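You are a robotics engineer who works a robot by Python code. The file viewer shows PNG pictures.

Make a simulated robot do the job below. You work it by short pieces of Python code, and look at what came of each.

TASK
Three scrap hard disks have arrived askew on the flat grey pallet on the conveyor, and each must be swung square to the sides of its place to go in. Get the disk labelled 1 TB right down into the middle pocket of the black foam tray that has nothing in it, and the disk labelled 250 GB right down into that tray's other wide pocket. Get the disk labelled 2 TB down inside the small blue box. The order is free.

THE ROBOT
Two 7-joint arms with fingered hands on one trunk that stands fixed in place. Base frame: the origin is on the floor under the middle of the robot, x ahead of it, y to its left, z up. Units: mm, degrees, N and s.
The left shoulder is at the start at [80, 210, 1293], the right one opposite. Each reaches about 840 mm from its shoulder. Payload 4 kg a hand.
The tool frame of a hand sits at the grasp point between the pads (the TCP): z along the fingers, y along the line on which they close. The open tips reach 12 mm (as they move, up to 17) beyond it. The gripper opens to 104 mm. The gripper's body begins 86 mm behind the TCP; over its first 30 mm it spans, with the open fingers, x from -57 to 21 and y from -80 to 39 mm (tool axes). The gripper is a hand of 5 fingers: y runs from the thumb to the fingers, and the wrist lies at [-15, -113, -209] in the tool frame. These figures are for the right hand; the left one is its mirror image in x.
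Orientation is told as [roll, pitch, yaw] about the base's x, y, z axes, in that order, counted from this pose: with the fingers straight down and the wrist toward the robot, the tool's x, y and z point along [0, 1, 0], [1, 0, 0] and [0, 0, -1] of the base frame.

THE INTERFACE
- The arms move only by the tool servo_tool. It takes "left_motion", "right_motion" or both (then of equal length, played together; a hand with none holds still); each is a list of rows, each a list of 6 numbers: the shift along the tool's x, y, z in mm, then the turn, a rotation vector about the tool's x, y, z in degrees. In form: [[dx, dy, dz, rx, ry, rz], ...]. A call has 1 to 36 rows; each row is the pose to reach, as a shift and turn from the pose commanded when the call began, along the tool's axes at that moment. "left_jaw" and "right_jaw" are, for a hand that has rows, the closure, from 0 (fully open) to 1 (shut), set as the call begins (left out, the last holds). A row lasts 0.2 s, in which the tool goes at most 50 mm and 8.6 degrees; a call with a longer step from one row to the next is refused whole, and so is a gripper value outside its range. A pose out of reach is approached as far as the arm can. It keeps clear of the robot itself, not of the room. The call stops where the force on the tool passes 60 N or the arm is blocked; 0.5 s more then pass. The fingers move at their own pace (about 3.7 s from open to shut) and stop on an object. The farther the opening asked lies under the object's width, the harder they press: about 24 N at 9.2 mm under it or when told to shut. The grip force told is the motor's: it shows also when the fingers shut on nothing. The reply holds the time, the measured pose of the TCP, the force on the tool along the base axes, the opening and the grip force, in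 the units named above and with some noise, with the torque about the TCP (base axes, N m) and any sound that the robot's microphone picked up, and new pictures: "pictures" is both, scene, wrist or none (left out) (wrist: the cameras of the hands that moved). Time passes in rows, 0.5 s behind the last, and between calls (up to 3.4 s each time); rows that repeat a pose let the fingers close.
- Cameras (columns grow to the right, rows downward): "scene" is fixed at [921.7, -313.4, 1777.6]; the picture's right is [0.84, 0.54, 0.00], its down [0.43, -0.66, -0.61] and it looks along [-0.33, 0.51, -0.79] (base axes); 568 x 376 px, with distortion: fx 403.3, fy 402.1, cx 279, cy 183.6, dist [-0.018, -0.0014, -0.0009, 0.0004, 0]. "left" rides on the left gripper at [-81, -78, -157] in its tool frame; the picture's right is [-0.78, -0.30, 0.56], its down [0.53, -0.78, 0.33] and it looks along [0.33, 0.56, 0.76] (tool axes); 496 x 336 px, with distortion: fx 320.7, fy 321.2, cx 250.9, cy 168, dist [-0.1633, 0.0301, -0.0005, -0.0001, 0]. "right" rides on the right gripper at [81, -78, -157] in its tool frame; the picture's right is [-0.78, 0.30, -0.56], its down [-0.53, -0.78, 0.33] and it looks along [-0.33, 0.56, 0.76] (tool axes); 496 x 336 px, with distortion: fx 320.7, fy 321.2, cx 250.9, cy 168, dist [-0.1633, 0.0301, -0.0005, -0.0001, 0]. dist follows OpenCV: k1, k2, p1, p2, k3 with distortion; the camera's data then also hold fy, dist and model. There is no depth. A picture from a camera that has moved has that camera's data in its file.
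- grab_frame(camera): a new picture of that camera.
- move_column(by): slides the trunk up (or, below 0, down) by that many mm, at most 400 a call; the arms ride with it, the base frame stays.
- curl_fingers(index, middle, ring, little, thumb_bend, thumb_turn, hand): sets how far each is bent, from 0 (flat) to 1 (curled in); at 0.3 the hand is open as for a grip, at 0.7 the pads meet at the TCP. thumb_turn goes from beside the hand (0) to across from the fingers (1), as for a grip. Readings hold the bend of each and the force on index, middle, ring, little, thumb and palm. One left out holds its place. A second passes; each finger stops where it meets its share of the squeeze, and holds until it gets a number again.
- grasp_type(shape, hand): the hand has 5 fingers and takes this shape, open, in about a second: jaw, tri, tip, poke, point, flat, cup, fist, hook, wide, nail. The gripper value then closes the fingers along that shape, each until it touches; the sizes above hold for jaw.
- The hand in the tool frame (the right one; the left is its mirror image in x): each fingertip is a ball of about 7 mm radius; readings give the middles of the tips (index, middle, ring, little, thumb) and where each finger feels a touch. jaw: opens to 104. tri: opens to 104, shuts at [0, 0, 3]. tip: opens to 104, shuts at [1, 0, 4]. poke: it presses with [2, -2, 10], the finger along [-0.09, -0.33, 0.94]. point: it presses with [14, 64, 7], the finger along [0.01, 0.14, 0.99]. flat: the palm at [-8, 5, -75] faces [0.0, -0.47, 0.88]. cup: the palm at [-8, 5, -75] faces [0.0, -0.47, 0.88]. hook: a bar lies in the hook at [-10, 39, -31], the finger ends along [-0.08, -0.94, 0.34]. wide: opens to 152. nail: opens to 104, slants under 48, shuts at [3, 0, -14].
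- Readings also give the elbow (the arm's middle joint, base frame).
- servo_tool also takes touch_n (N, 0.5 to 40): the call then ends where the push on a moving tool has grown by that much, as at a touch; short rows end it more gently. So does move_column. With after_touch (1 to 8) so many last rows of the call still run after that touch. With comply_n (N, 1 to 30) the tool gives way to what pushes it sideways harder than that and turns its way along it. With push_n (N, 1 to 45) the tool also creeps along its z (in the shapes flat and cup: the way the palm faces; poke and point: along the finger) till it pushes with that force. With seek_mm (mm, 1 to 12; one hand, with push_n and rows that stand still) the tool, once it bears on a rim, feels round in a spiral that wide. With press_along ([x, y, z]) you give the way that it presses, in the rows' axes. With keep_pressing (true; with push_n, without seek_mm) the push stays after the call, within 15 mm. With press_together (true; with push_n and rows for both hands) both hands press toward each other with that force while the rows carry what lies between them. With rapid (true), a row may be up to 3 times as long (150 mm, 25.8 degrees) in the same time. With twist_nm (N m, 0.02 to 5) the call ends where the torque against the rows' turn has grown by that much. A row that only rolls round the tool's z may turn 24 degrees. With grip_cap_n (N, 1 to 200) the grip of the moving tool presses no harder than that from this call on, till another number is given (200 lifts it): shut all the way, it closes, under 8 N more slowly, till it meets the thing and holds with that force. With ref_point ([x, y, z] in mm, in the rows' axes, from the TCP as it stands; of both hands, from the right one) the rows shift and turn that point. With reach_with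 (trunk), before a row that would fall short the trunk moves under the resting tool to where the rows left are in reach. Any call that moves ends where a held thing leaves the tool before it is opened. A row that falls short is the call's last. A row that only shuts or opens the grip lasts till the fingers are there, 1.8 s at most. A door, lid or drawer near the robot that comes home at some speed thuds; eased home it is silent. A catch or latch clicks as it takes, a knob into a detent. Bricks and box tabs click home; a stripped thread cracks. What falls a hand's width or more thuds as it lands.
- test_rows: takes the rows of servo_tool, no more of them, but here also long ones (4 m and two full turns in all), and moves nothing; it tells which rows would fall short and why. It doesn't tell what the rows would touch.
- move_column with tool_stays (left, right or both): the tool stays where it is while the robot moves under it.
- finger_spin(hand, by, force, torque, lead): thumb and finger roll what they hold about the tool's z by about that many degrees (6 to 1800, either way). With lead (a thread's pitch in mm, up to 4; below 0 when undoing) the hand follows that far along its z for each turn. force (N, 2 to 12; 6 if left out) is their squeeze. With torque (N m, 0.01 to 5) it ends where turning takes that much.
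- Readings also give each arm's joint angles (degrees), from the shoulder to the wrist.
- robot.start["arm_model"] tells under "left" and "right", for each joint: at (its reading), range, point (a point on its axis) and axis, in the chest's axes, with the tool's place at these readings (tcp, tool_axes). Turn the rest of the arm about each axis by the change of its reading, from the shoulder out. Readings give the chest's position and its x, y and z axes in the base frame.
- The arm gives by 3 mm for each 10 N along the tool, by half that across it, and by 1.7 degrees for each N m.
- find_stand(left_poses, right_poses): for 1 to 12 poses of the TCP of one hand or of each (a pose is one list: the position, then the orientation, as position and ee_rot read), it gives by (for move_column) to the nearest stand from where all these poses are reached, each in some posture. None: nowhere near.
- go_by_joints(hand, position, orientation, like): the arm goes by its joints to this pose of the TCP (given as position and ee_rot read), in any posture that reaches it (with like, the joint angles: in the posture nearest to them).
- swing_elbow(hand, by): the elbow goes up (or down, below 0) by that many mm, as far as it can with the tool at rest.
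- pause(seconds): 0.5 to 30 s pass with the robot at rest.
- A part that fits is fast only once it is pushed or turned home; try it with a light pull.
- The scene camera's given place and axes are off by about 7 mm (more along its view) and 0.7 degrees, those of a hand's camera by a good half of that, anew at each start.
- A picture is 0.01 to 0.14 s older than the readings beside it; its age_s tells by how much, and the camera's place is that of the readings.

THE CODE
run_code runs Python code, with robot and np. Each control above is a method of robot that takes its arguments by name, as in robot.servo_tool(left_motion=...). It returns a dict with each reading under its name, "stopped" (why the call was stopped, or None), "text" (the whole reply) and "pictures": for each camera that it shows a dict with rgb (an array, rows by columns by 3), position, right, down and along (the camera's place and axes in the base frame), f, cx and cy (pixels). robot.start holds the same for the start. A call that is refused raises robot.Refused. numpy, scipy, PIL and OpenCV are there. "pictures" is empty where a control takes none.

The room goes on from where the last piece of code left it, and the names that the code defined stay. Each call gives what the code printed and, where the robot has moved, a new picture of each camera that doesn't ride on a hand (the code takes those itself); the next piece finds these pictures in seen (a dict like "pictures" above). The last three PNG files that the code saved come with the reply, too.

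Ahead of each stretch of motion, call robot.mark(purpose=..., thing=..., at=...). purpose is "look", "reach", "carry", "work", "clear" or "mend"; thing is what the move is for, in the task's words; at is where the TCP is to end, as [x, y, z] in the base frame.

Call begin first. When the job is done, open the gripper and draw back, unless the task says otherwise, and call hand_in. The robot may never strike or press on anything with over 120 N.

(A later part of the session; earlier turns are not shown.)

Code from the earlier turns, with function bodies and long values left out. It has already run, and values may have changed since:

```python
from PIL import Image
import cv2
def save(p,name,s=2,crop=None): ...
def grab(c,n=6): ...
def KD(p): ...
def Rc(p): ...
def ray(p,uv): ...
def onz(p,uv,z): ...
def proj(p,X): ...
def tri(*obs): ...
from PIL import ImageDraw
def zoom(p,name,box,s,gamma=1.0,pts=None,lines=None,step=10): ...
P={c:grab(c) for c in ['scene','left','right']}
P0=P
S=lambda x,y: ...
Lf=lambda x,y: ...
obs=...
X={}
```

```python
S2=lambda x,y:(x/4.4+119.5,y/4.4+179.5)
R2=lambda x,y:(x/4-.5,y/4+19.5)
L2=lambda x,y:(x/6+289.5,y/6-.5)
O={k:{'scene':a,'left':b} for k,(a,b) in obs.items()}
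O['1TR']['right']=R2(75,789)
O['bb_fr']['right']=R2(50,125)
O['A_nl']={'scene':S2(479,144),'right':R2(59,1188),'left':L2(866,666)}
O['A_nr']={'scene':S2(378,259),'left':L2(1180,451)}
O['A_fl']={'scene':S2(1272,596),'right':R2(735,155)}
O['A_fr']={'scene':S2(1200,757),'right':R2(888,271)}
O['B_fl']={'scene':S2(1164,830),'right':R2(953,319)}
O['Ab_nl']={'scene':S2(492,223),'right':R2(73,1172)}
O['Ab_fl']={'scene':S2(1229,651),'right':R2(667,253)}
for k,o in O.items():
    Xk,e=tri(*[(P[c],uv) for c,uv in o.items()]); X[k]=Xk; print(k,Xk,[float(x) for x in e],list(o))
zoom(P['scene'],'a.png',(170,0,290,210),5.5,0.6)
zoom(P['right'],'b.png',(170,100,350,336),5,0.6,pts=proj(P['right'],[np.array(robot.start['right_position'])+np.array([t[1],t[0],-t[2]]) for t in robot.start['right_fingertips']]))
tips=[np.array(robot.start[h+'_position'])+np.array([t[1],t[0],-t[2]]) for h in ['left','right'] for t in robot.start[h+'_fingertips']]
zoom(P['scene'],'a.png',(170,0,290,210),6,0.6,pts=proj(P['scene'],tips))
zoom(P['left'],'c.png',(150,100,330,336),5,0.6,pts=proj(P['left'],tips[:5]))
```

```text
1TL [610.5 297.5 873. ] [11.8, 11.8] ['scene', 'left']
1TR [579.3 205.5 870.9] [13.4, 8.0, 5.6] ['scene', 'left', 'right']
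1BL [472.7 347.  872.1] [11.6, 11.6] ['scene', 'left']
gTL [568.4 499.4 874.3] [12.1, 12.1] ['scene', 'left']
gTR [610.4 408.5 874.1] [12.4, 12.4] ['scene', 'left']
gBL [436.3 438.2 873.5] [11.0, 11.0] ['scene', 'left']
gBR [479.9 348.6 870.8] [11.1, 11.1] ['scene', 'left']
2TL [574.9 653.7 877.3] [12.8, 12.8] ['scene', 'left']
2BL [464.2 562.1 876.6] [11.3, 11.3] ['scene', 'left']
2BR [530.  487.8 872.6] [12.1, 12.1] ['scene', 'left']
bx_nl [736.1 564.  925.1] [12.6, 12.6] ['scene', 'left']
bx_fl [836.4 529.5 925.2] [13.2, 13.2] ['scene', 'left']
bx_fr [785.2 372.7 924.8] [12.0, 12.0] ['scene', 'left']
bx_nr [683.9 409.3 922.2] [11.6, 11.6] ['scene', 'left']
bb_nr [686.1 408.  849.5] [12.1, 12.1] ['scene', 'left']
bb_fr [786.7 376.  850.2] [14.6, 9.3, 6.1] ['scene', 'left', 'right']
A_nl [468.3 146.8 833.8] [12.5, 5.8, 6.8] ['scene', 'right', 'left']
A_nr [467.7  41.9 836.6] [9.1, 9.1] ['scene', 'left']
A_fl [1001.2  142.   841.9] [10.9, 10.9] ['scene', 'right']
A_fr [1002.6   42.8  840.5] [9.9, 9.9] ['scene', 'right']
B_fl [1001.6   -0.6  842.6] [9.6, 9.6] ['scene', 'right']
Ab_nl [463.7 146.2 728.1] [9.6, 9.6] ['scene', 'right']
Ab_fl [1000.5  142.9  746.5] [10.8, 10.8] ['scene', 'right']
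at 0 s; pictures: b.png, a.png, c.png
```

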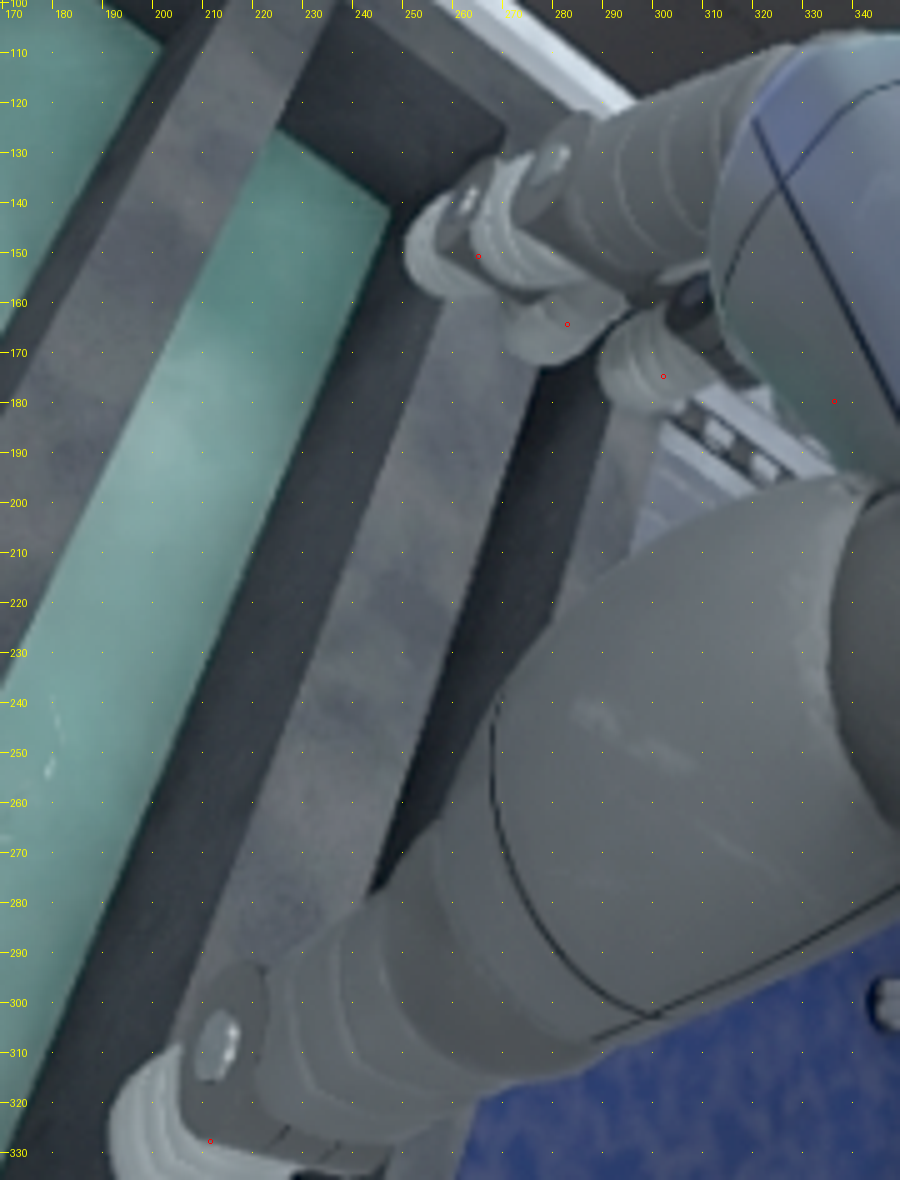

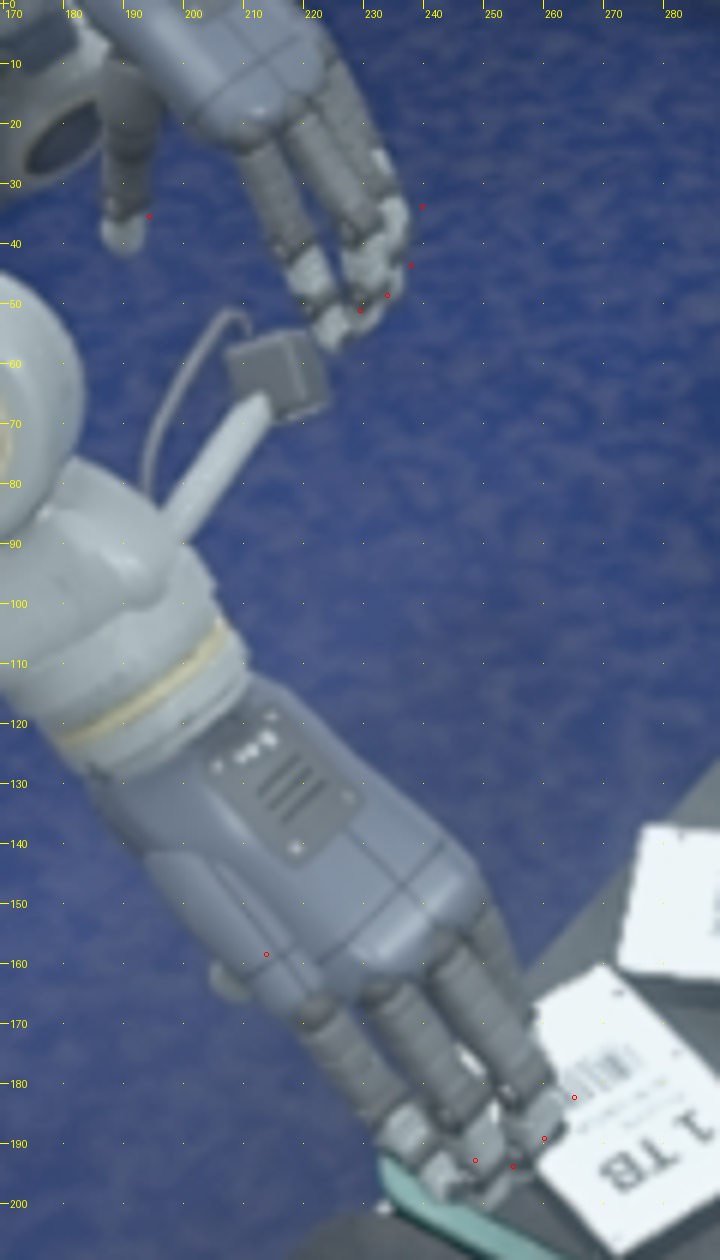

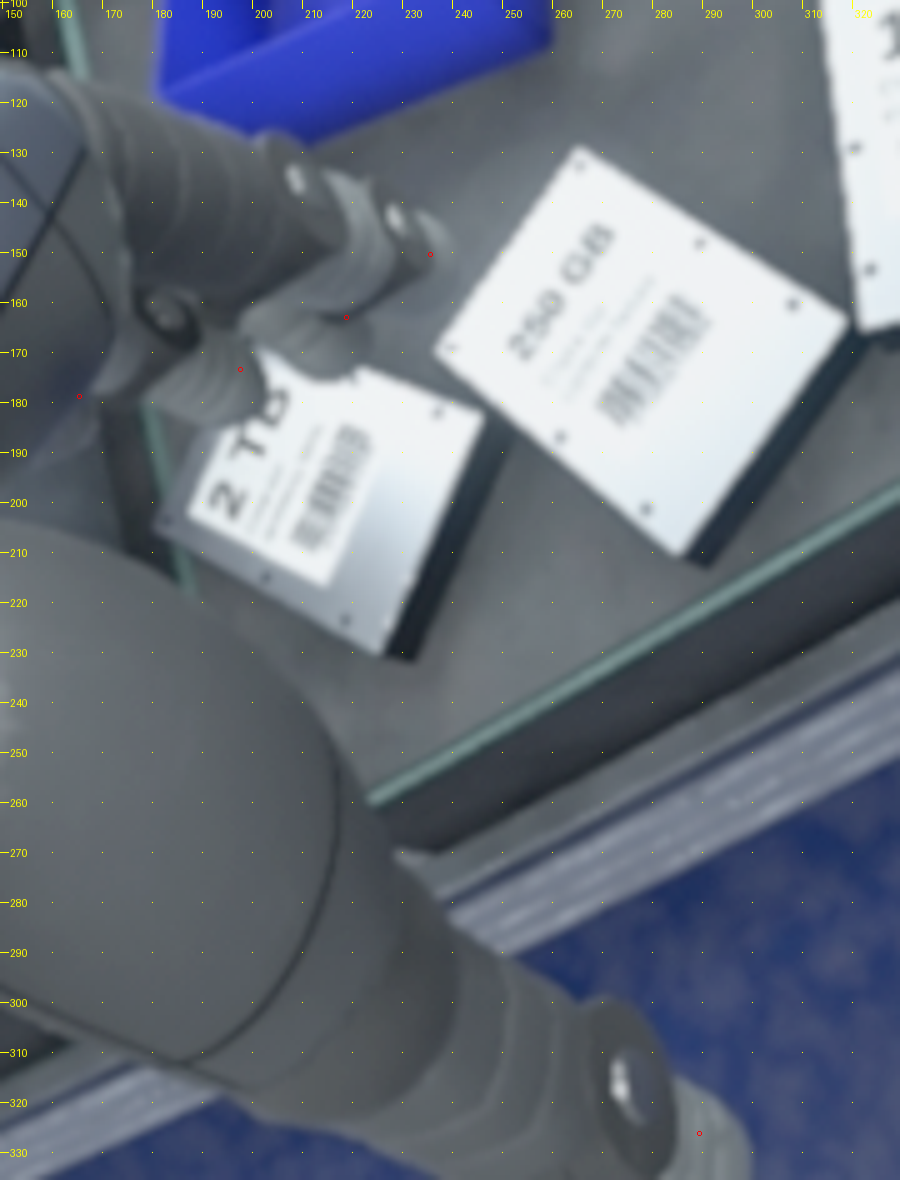

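```python
from scipy.optimize import least_squares
from scipy.spatial.transform import Rotation as Rot
par={}
for c in ['scene','left','right']:
    for i in range(6): par[f'{c}{i}']=0.
par.update(dW=101.6,dL=147,dH=26,zp=848, d1x=525,d1y=275,d1a=-19.5,dgx=523,dgy=424,dga=25,d2x=552,d2y=571,d2a=40,
  bx=760,by=469,ba=71,bL=166,bW=108,bH=75,bt=2.5,
  tx=468,ty=145,ta=0,tz=838,tD=90,tL=533,wA=103,gAB=43,wB=103,gBC=60,wC=50,xC=40)
def cam(p,c,q):
    p=dict(p);R=Rc(p)
    p['position']=np.array(p['position'])+R@np.array([q[f'{c}{i}'] for i in range(3)])
    R=R@Rot.from_rotvec(np.radians([q[f'{c}{i}'] for i in range(3,6)])).as_matrix()
    p['right'],p['down'],p['along']=R.T; return p
def rect(x,y,a,L,W,z):
    u=np.array([np.cos(np.radians(a)),np.sin(np.radians(a)),0]);v=np.array([-u[1],u[0],0]);c=np.array([x,y,z])
    return {'TL':c+u*L/2+v*W/2,'TR':c+u*L/2-v*W/2,'BR':c-u*L/2-v*W/2,'BL':c-u*L/2+v*W/2}
def model(q):
    M={}
    for d in '1g2':
        for k,v in rect(q[f'd{d}x'],q[f'd{d}y'],q[f'd{d}a'],q['dL'],q['dW'],q['zp']+q['dH']).items():
            M[d+k]=v;M[d+k+'b']=v-[0,0,q['dH']]
    nm={'TL':'nl','TR':'fl','BR':'fr','BL':'nr'}
    for k,v in rect(q['bx'],q['by'],q['ba'],q['bL'],q['bW'],q['zp']+q['bH']).items():
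        M['bx_'+nm[k]]=v;M['bb_'+nm[k]]=v-[0,0,q['bH']]
    for k,v in rect(q['bx'],q['by'],q['ba'],q['bL']-2*q['bt'],q['bW']-2*q['bt'],q['zp']+q['bH']).items():
        M['bi_'+nm[k]]=v;M['bf_'+nm[k]]=v-[0,0,q['bH']-q['bt']]
    a=np.radians(q['ta']);u=np.array([np.cos(a),np.sin(a),0]);v=np.array([-u[1],u[0],0]);o=np.array([q['tx'],q['ty'],q['tz']])
    y=0
    for n,w,g,x0 in [('A',q['wA'],q['gAB'],0),('B',q['wB'],q['gBC'],0),('C',q['wC'],0,q['xC'])]:
        for k,(xx,yy) in {'nl':(x0,y),'nr':(x0,y-w),'fl':(q['tL'],y),'fr':(q['tL'],y-w)}.items():
            M[n+'_'+k]=o+u*xx+v*yy;M[n+'b_'+k]=M[n+'_'+k]-[0,0,q['tD']]
        y-=w+g
    return M
IM={'s0':('scene',P0['scene']),'l0':('left',P0['left']),'r0':('right',P0['right'])}
PO=[]
O['1BR']={'left':Lf(1165,610)};O['2TR']={'scene':S(884,254)}
O['B_nl']={'scene':S2(332,312)};O['B_nr']={'scene':S2(219,438)};O['Bb_nl']={'scene':S2(357,385)};O['B_fr']={'right':R2(1086,425)}
O['Ab_fr']={'right':R2(812,357)};O['Bb_fr']={'right':R2(993,487)};O['C_nl']={'scene':S2(203,548)};O['C_nr']={'scene':S2(148,609)};O['Cb_nl']={'scene':S2(244,613)}
O['1BRb']={'left':Lf(1181,638)};O['gBLb']={'left':Lf(668,957)};O['2BLb']={'left':Lf(346,1060)};O['gTRb']={'scene':S(632,499)};O['2TRb']={'scene':S(876,286)}
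for k,o in O.items():
    for c,uv in o.items(): PO.append((c[0]+'0',k,uv,0.6))
FO=[('s0',tips[4],(190,38.3),1),('s0',tips[0],(225,54.5),1),('s0',tips[9],(208.5,162),1),('s0',tips[8],(243.5,197),1.5),
('r0',tips[5],(260.7,149.5),1.5),('r0',tips[6],(279.5,162.5),1.5),('r0',tips[7],(299.5,172.5),1.5),('r0',tips[9],(206.9,325),2),
('l0',tips[0],(229.2,151.5),1.5),('l0',tips[1],(213.8,165.6),1.5),('l0',tips[2],(192.3,174.5),1.5),('l0',tips[4],(284.6,330),2)]
EO=[]  # (img,a,b,undistorted normalized pts, sigma)
PRI={'bt':(2.5,.5)}
def fit(par,verbose=True):
    keys=list(par);x0=np.array([par[k] for k in keys],float)
    def res(x):
        q=dict(zip(keys,x));M=model(q);C={n:cam(p,c,q) for n,(c,p) in IM.items()};r=[]
        for n,k,uv,s in PO: r.append((proj(C[n],M[k])[0]-uv)/s)
        for n,Xp,uv,s in FO: r.append((proj(C[n],Xp)[0]-uv)/s)
        RR={n:Rc(C[n]) for n in C}
        for n,a,b,pts,s in EO:
            A=(M[a]-C[n]['position'])@RR[n];B=(M[b]-C[n]['position'])@RR[n];l=np.cross(A,B);l/=np.linalg.norm(l[:2])
            r.append((pts@l[:2]+l[2])*C[n]['f']/s)
        for c,sp,sr in [('scene',6,.6),('left',3,.35),('right',3,.35)]:
            r.append([q[f'{c}{i}']/(sp if i<3 else sr) for i in range(6)])
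        r.append([(q[k]-m)/s for k,(m,s) in PRI.items()]);r.append((x-x0)/300)
        return np.concatenate([np.ravel(a) for a in r])
    s=least_squares(res,x0,loss='soft_l1',f_scale=1.5)
    sd=np.sqrt(np.diag(np.linalg.inv(s.jac.T@s.jac)))
    if verbose: print('rms',np.sqrt(np.mean(s.fun**2)));print(', '.join(f'{k}={v:.2f}±{e:.2f}' for k,v,e in zip(keys,s.x,sd)))
    return dict(zip(keys,s.x))
par=fit(par)
```

```text
rms 0.45038018895869236
scene0=2.89±3.50, scene1=-4.14±3.18, scene2=-4.43±4.27, scene3=0.22±0.19, scene4=0.56±0.20, scene5=-0.15±0.17, left0=1.89±0.92, left1=-0.99±1.08, left2=2.42±1.37, left3=0.03±0.22, left4=0.42±0.17, left5=0.04±0.18, right0=2.81±0.91, right1=0.10±1.01, right2=0.14±1.23, right3=-0.33±0.21, right4=-0.13±0.18, right5=-0.12±0.16, dW=100.30±0.79, dL=145.76±0.84, dH=23.33±1.03, zp=850.30±2.96, d1x=528.43±1.30, d1y=279.21±1.23, d1a=-19.85±0.31, dgx=528.50±1.50, dgy=428.49±1.73, dga=24.88±0.36, d2x=558.51±1.83, d2y=577.73±2.53, d2a=39.92±0.45, bx=767.17±2.32, by=473.94±2.19, ba=70.99±0.37, bL=166.86±1.52, bW=106.62±1.17, bH=73.30±1.27, bt=2.50±0.50, tx=469.23±1.36, ty=148.81±1.28, ta=-0.10±0.18, tz=840.37±2.68, tD=97.26±1.51, tL=537.63±2.87, wA=101.65±0.94, gAB=42.65±1.10, wB=98.15±1.37, gBC=53.12±1.63, wC=41.57±2.02, xC=36.18±1.44
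at 0 s; pictures: none, as the robot has not moved
```

```python
from scipy.ndimage import map_coordinates, gaussian_filter
def edgepts(n,a,b,t0=.1,t1=.9,w=2.5,N=14,par_=None,lin=False):
    q=par_ or par;c,p=IM[n];C=cam(p,c,q);M=model(q)
    return edgeXY(C,M[a],M[b],t0,t1,w,N,lin)
def edgeXY(C,A,B,t0=.1,t1=.9,w=2.5,N=14,lin=False):
    img=C['rgb'].astype(float)
    if lin: img=(img/255)**2.2*255
    H,W=img.shape[:2];out=[]
    for t in np.linspace(t0,t1,N):
        u=proj(C,[A+(B-A)*t,A+(B-A)*(t+.01)]);d=u[1]-u[0];d/=np.linalg.norm(d);nn=np.array([-d[1],d[0]]);u=u[0]
        if not(4<u[0]<W-5 and 4<u[1]<H-5): continue
        s=np.arange(-w-1,w+1.01,.1);prof=0
        for k in (-1.5,-.75,0,.75,1.5):
            pp=u+s[:,None]*nn+k*d
            prof=prof+np.stack([map_coordinates(img[...,ch],[pp[:,1],pp[:,0]],order=1,mode='nearest') for ch in range(3)],1)/5
        g=np.linalg.norm(gaussian_filter(prof,(6,0),order=(1,0),mode='nearest'),axis=1)[10:-10];i=g.argmax()
        if i in (0,len(g)-1): continue
        out.append(u+s[10:-10][i]*nn)
    return np.array(out)
def und(p,uv):
    K,D=KD(p);return cv2.undistortPointsIter(np.array(uv,float).reshape(-1,1,2),K,D,None,None,(3,100,1e-9)).reshape(-1,2)
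ED=[]
def sides(d,n,skip=()):
    for a,b in [('TL','TR'),('TR','BR'),('BR','BL'),('BL','TL')]:
        if a+b not in skip: ED.append((n,d+a,d+b,.1,.9))
sides('1','l0');sides('g','l0');sides('2','l0',('TLTR','TRBR'));ED.append(('l0','2TR','2BR',.6,.9))
sides('g','s0');sides('2','s0');sides('1','s0',('TRBR','BRBL'));ED+=[('s0','1TR','1BR',.05,.4),('s0','1BR','1BL',.65,.9)]
ED+=[('s0','A_nl','A_fl',.05,.95),('s0','A_nr','A_fr',.12,.95),('s0','A_nl','A_nr',.1,.9),('s0','B_nl','B_fl',.05,.95),('s0','B_nr','B_fr',.12,.7),('s0','B_nl','B_nr',.1,.9),
('s0','Ab_nl','Ab_fl',.05,.95),('s0','Bb_nl','Bb_fl',.05,.9),('s0','Ab_nl','Ab_nr',.1,.5),('s0','Bb_nl','Bb_nr',.1,.6),('s0','Ab_fl','Ab_fr',.1,.6),('s0','C_nl','C_fl',.05,.5),('s0','C_nr','C_fr',.1,.4),
('r0','A_nl','A_fl',.82,.97),('r0','A_nr','A_fr',.05,.95),('r0','A_fl','A_fr',.1,.9),('r0','B_fl','B_fr',.1,.9),('r0','B_nl','B_fl',.1,.95),('r0','B_nr','B_fr',.2,.75),
('r0','Ab_nr','Ab_fr',.05,.95),('r0','Bb_nr','Bb_fr',.1,.95),('r0','Ab_fl','Ab_fr',.1,.9),('r0','Bb_fl','Bb_fr',.4,.9),
('l0','A_nl','A_fl',.03,.5),('l0','A_nl','A_nr',.1,.9),('l0','A_nr','A_fr',.03,.35),('l0','Ab_nr','Ab_fr',.12,.6),('l0','B_nl','B_fl',.08,.33),
('s0','bx_nl','bx_fl',.1,.9),('s0','bx_nl','bx_nr',.1,.9),('s0','bb_nr','bb_fr',.1,.9),('s0','bb_fr','bb_fl',.1,.9),('s0','bx_nr','bb_nr',.15,.85),('s0','bx_fl','bb_fl',.15,.85),
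('l0','bx_nl','bx_fl',.1,.9),('l0','bx_fl','bx_fr',.1,.9),('l0','bb_nr','bb_fr',.1,.9),('l0','bb_nr','bb_nl',.1,.7),('l0','bx_fr','bb_fr',.15,.85),
('l0','1BLb','1BRb',.1,.9),('l0','gBLb','gBRb',.1,.9),('l0','2BLb','2BRb',.1,.9),('s0','gTRb','gBRb',.1,.7),('s0','1TLb','1TRb',.1,.9),('s0','2TRb','2BRb',.1,.6)]
def doedges(lin=False,w=2.):
    EO.clear();E={}
    for n,a,b,t0,t1 in ED:
        e=edgepts(n,a,b,t0,t1,w=w,N=10,lin=lin)
        if len(e): EO.append((n,a,b,und(IM[n][1],e),.6));E.setdefault(n,[]).extend(e)
    return E
PO=[(n,k,uv,1.5) for n,k,uv,s in PO]
for lin in (True,False):
  for it in range(2):
    E=doedges(lin);par=fit(par,it==1)
def wire(C,M,names):
    return [proj(C,np.linspace(M[a],M[b],12)) for a,b in names]
for n,f,box,s in [('s0','a.png',(140,100,440,376),4.5),('l0','b.png',(170,0,496,250),4.3),('r0','c.png',(0,20,330,336),3.5)]:
    c,p=IM[n];zoom(p,f,box,s,.6,pts=E[n],lines=wire(cam(p,c,par),model(par),[(e[1],e[2]) for e in ED if e[0]==n]),step=50)
```

```text
rms 0.6236796496148057
scene0=9.50±3.27, scene1=0.78±2.30, scene2=-4.02±3.41, scene3=0.50±0.12, scene4=0.15±0.17, scene5=-0.11±0.14, left0=0.81±0.74, left1=-2.16±0.88, left2=2.44±1.19, left3=-0.24±0.16, left4=0.67±0.12, left5=-0.03±0.15, right0=3.05±0.77, right1=-0.05±0.96, right2=-0.41±1.19, right3=-0.43±0.19, right4=-0.22±0.13, right5=-0.16±0.13, dW=98.32±0.47, dL=143.97±0.60, dH=24.80±0.47, zp=849.27±2.18, d1x=526.09±1.19, d1y=278.92±0.76, d1a=-19.87±0.28, dgx=525.61±1.31, dgy=427.88±1.12, dga=25.05±0.31, d2x=555.26±1.61, d2y=576.81±1.68, d2a=39.70±0.37, bx=765.90±2.01, by=475.62±1.60, ba=71.14±0.40, bL=162.10±1.09, bW=106.02±0.88, bH=74.48±0.91, bt=2.50±0.50, tx=466.75±1.15, ty=148.63±0.84, ta=0.04±0.16, tz=841.33±2.15, tD=100.70±0.68, tL=538.41±2.29, wA=102.80±0.46, gAB=41.01±0.29,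 wB=100.04±0.56, gBC=51.51±0.59, wC=43.01±0.59, xC=37.65±2.40
rms 0.2661929393057975
scene0=1.49±2.89, scene1=-3.62±2.20, scene2=-7.26±3.44, scene3=0.24±0.11, scene4=0.71±0.15, scene5=-0.27±0.13, left0=2.48±0.73, left1=-1.22±0.84, left2=1.79±1.15, left3=0.01±0.14, left4=0.26±0.11, left5=0.04±0.14, right0=2.76±0.76, right1=1.07±0.90, right2=0.25±1.16, right3=-0.09±0.17, right4=-0.14±0.13, right5=-0.03±0.12, dW=100.32±0.48, dL=146.16±0.60, dH=24.33±0.41, zp=848.60±2.09, d1x=529.55±1.14, d1y=280.05±0.74, d1a=-19.94±0.27, dgx=529.49±1.27, dgy=430.11±1.10, dga=25.08±0.30, d2x=559.61±1.58, d2y=580.12±1.65, d2a=39.84±0.35, bx=769.20±2.01, by=475.79±1.49, ba=71.16±0.34, bL=167.24±1.00, bW=107.73±0.74, bH=77.56±0.77, bt=2.50±0.50, tx=469.67±1.07, ty=149.69±0.82, ta=-0.00±0.15, tz=839.63±2.10, tD=99.00±0.66, tL=541.21±2.29, wA=103.26±0.46, gAB=41.04±0.29, wB=100.33±0.55, gBC=52.25±0.58, wC=42.82±0.59, xC=37.02±2.46
at 0 s; pictures: a.png, b.png, c.png
```

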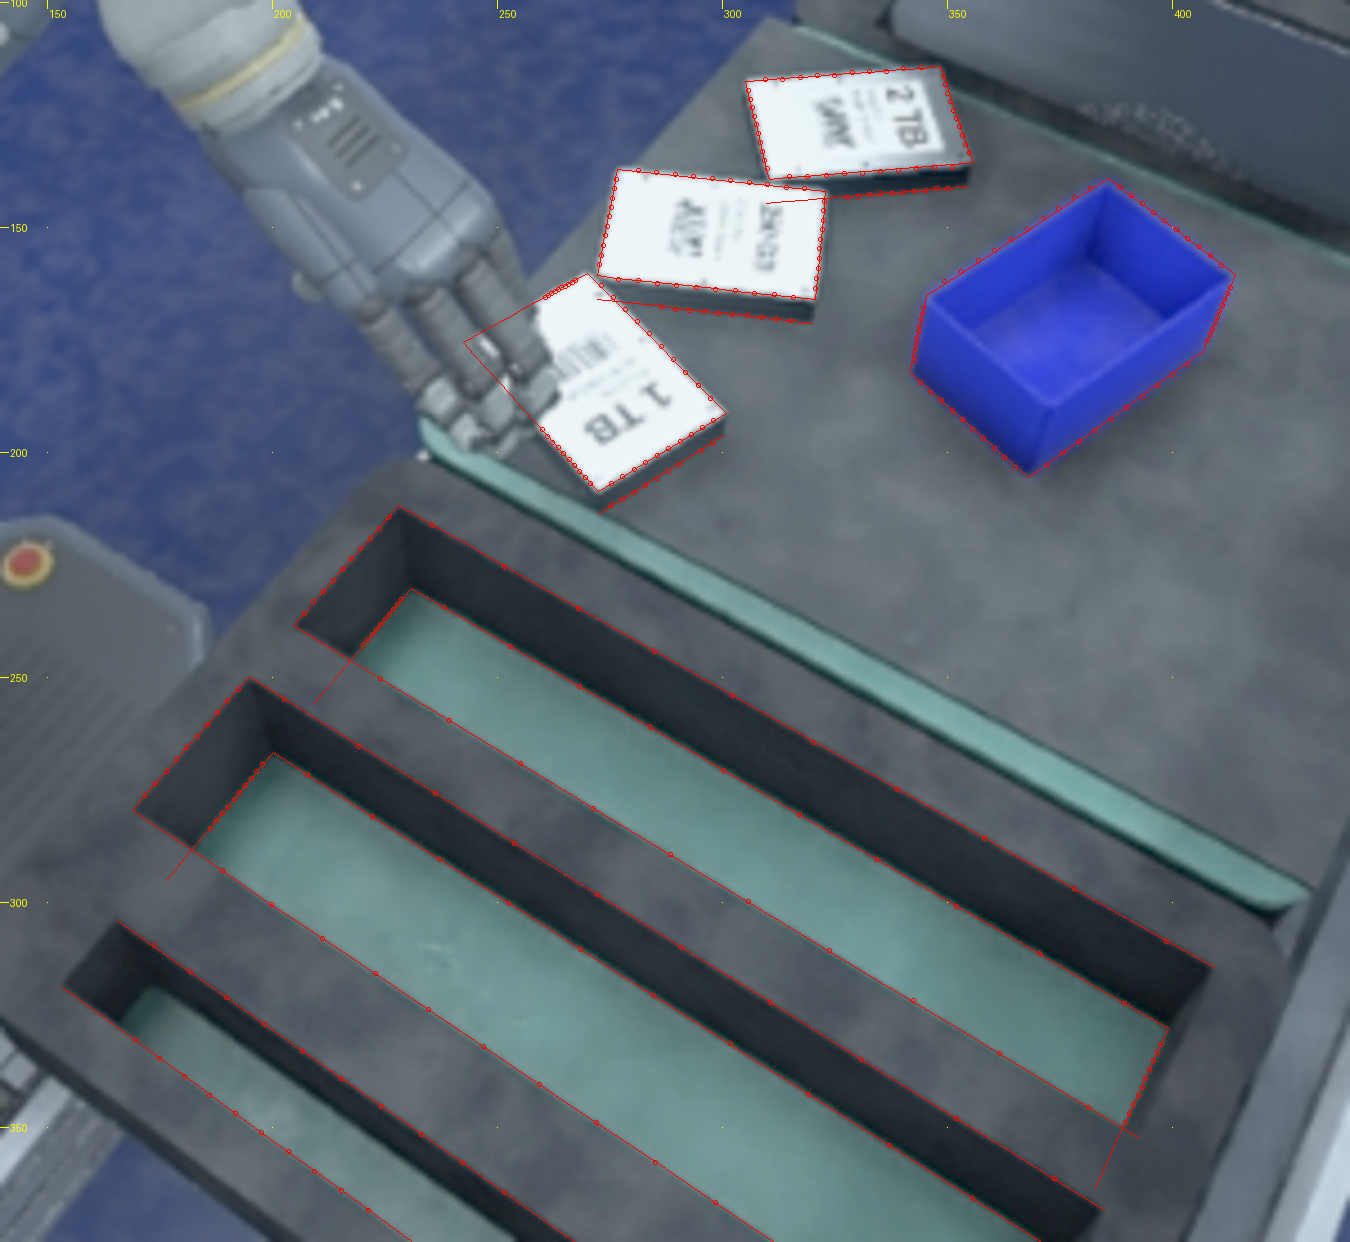

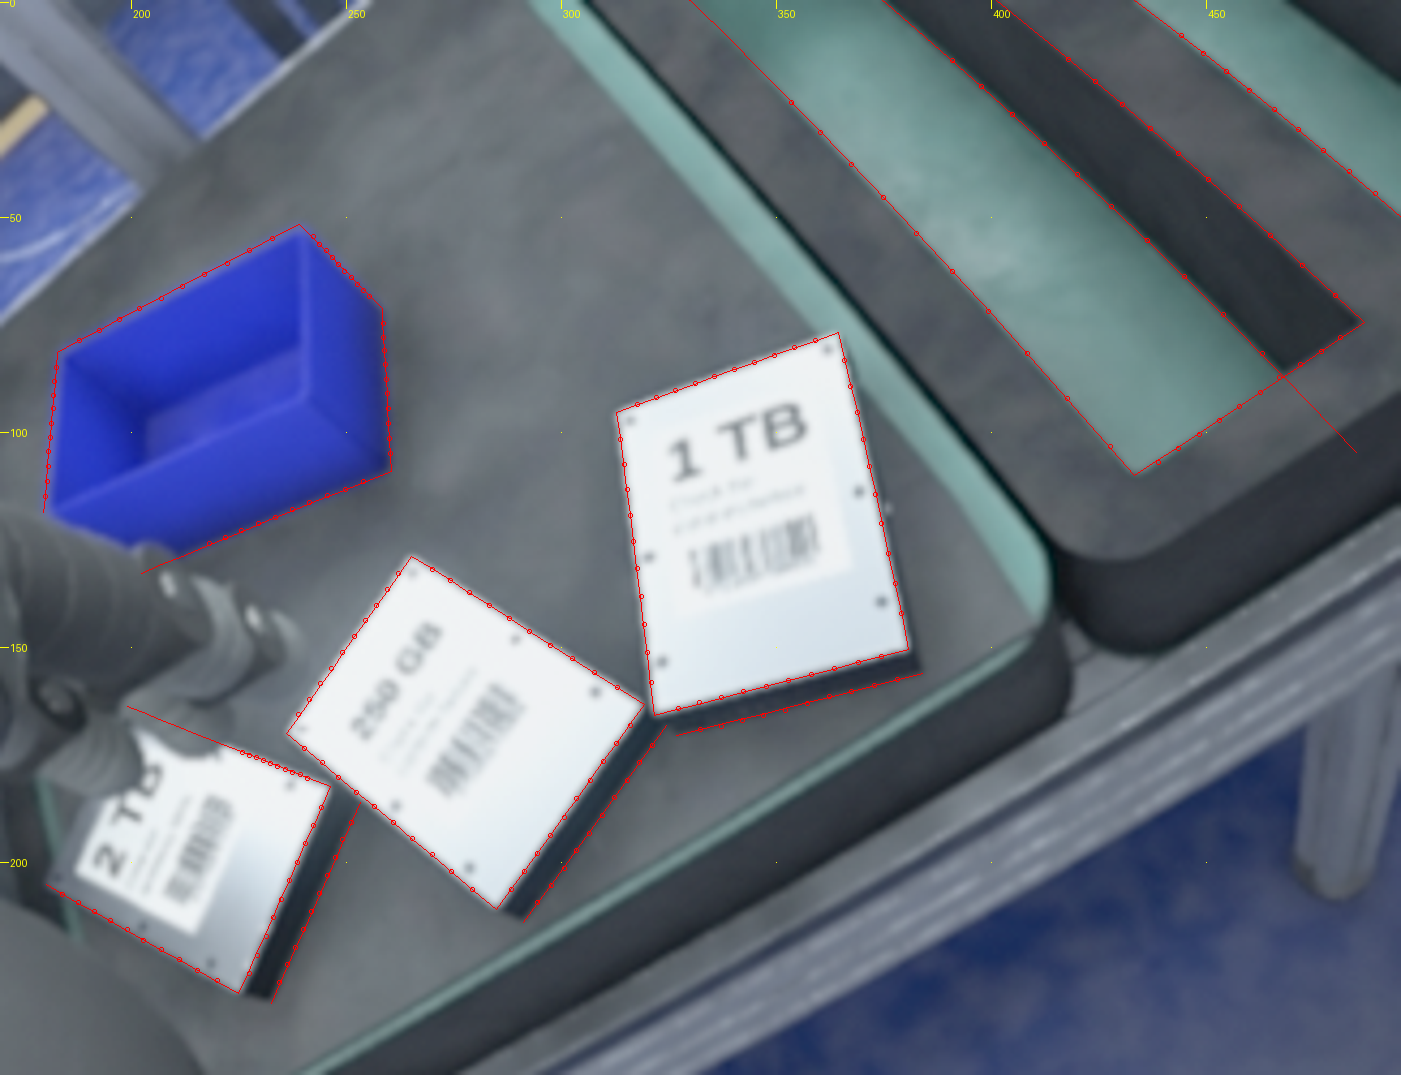

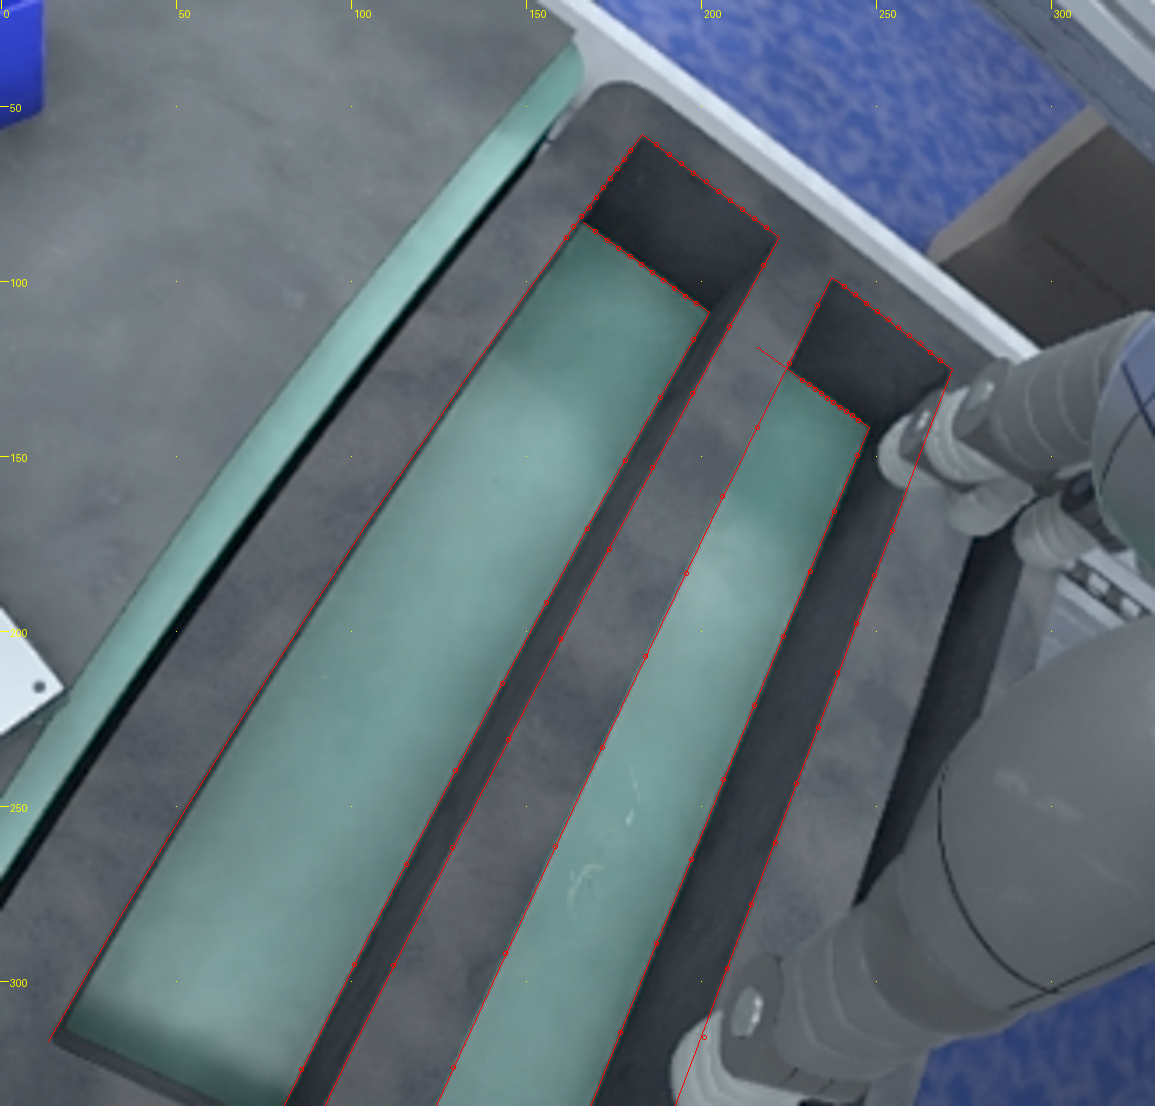

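```python
Cs=cam(P0['scene'],'scene',par);Cl=cam(P0['left'],'left',par);Cr=cam(P0['right'],'right',par)
def ortho(C,z,xr,yr,s,name,gamma=.6):
    xs=np.arange(xr[1],xr[0],-1/s);ys=np.arange(yr[1],yr[0],-1/s)
    G=np.stack(np.meshgrid(xs,ys,indexing='ij'),-1);Q=np.concatenate([G,np.full(G.shape[:2]+(1,),z)],-1).reshape(-1,3)
    Y=(Q-C['position'])@Rc(C);n=Y[:,:2]/Y[:,2:];r2=(n**2).sum(1,keepdims=True);k=C['dist']
    nd=n*(1+k[0]*r2+k[1]*r2**2)+np.c_[2*k[2]*n[:,0]*n[:,1]+k[3]*(r2[:,0]+2*n[:,0]**2),k[2]*(r2[:,0]+2*n[:,1]**2)+2*k[3]*n[:,0]*n[:,1]]
    uv=(nd*[C['f'],C['fy']]+[C['cx'],C['cy']]).reshape(G.shape).astype(np.float32)
    a=cv2.remap(C['rgb'],uv[...,0],uv[...,1],cv2.INTER_CUBIC);im=Image.fromarray(((a/255)**gamma*255).astype(np.uint8));d=ImageDraw.Draw(im)
    for x in range(-(-xr[0]//50)*50,xr[1],50):
        for y in range(-(-yr[0]//50)*50,yr[1],50):
            u,v=(yr[1]-y)*s,(xr[1]-x)*s;d.line([(u-3,v),(u+3,v)],fill='yellow');d.line([(u,v-3),(u,v+3)],fill='yellow')
            if x%100==0 and y%100==0:d.text((u+3,v+2),f'{x},{y}',fill='yellow')
    im.save(name)
ortho(Cs,849,(330,1100),(-300,950),1.1,'a.png');ortho(Cl,849,(300,700),(100,800),2,'b.png')
zoom(P0['left'],'c.png',(100,120,496,336),3.5,.55,step=20)
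for C in (Cs,Cl):
    print([onz(C,u,849)[:2] for u in ([S(560,27),S(360,252),S(200,425)] if C is Cs else [Lf(1310,590),Lf(830,890),Lf(390,1145)])])
print('panel',[ (lambda o,d:o+d*(y-o[1])/d[1])(*ray(Cs,u)) for y in (730,760) for u in [(338,72),(462,119)]])
print(tri((Cs,(462,119)),(Cl,(118,67))))
```

```text
[array([435.1, 666.3]), array([436.6, 478.3]), array([435.3, 349.3])]
[array([435.4, 219.1]), array([434.3, 386.9]), array([435.4, 564.9])]
panel [array([497.1, 730. , 967.3]), array([911.2, 730. , 970.4]), array([484.9, 760. , 943.8]), array([910.8, 760. , 947. ])]
(array([ 912.2,  636.6, 1040.9]), [np.float64(1.9), np.float64(1.9)])
at 0 s; pictures: a.png, b.png, c.png
```

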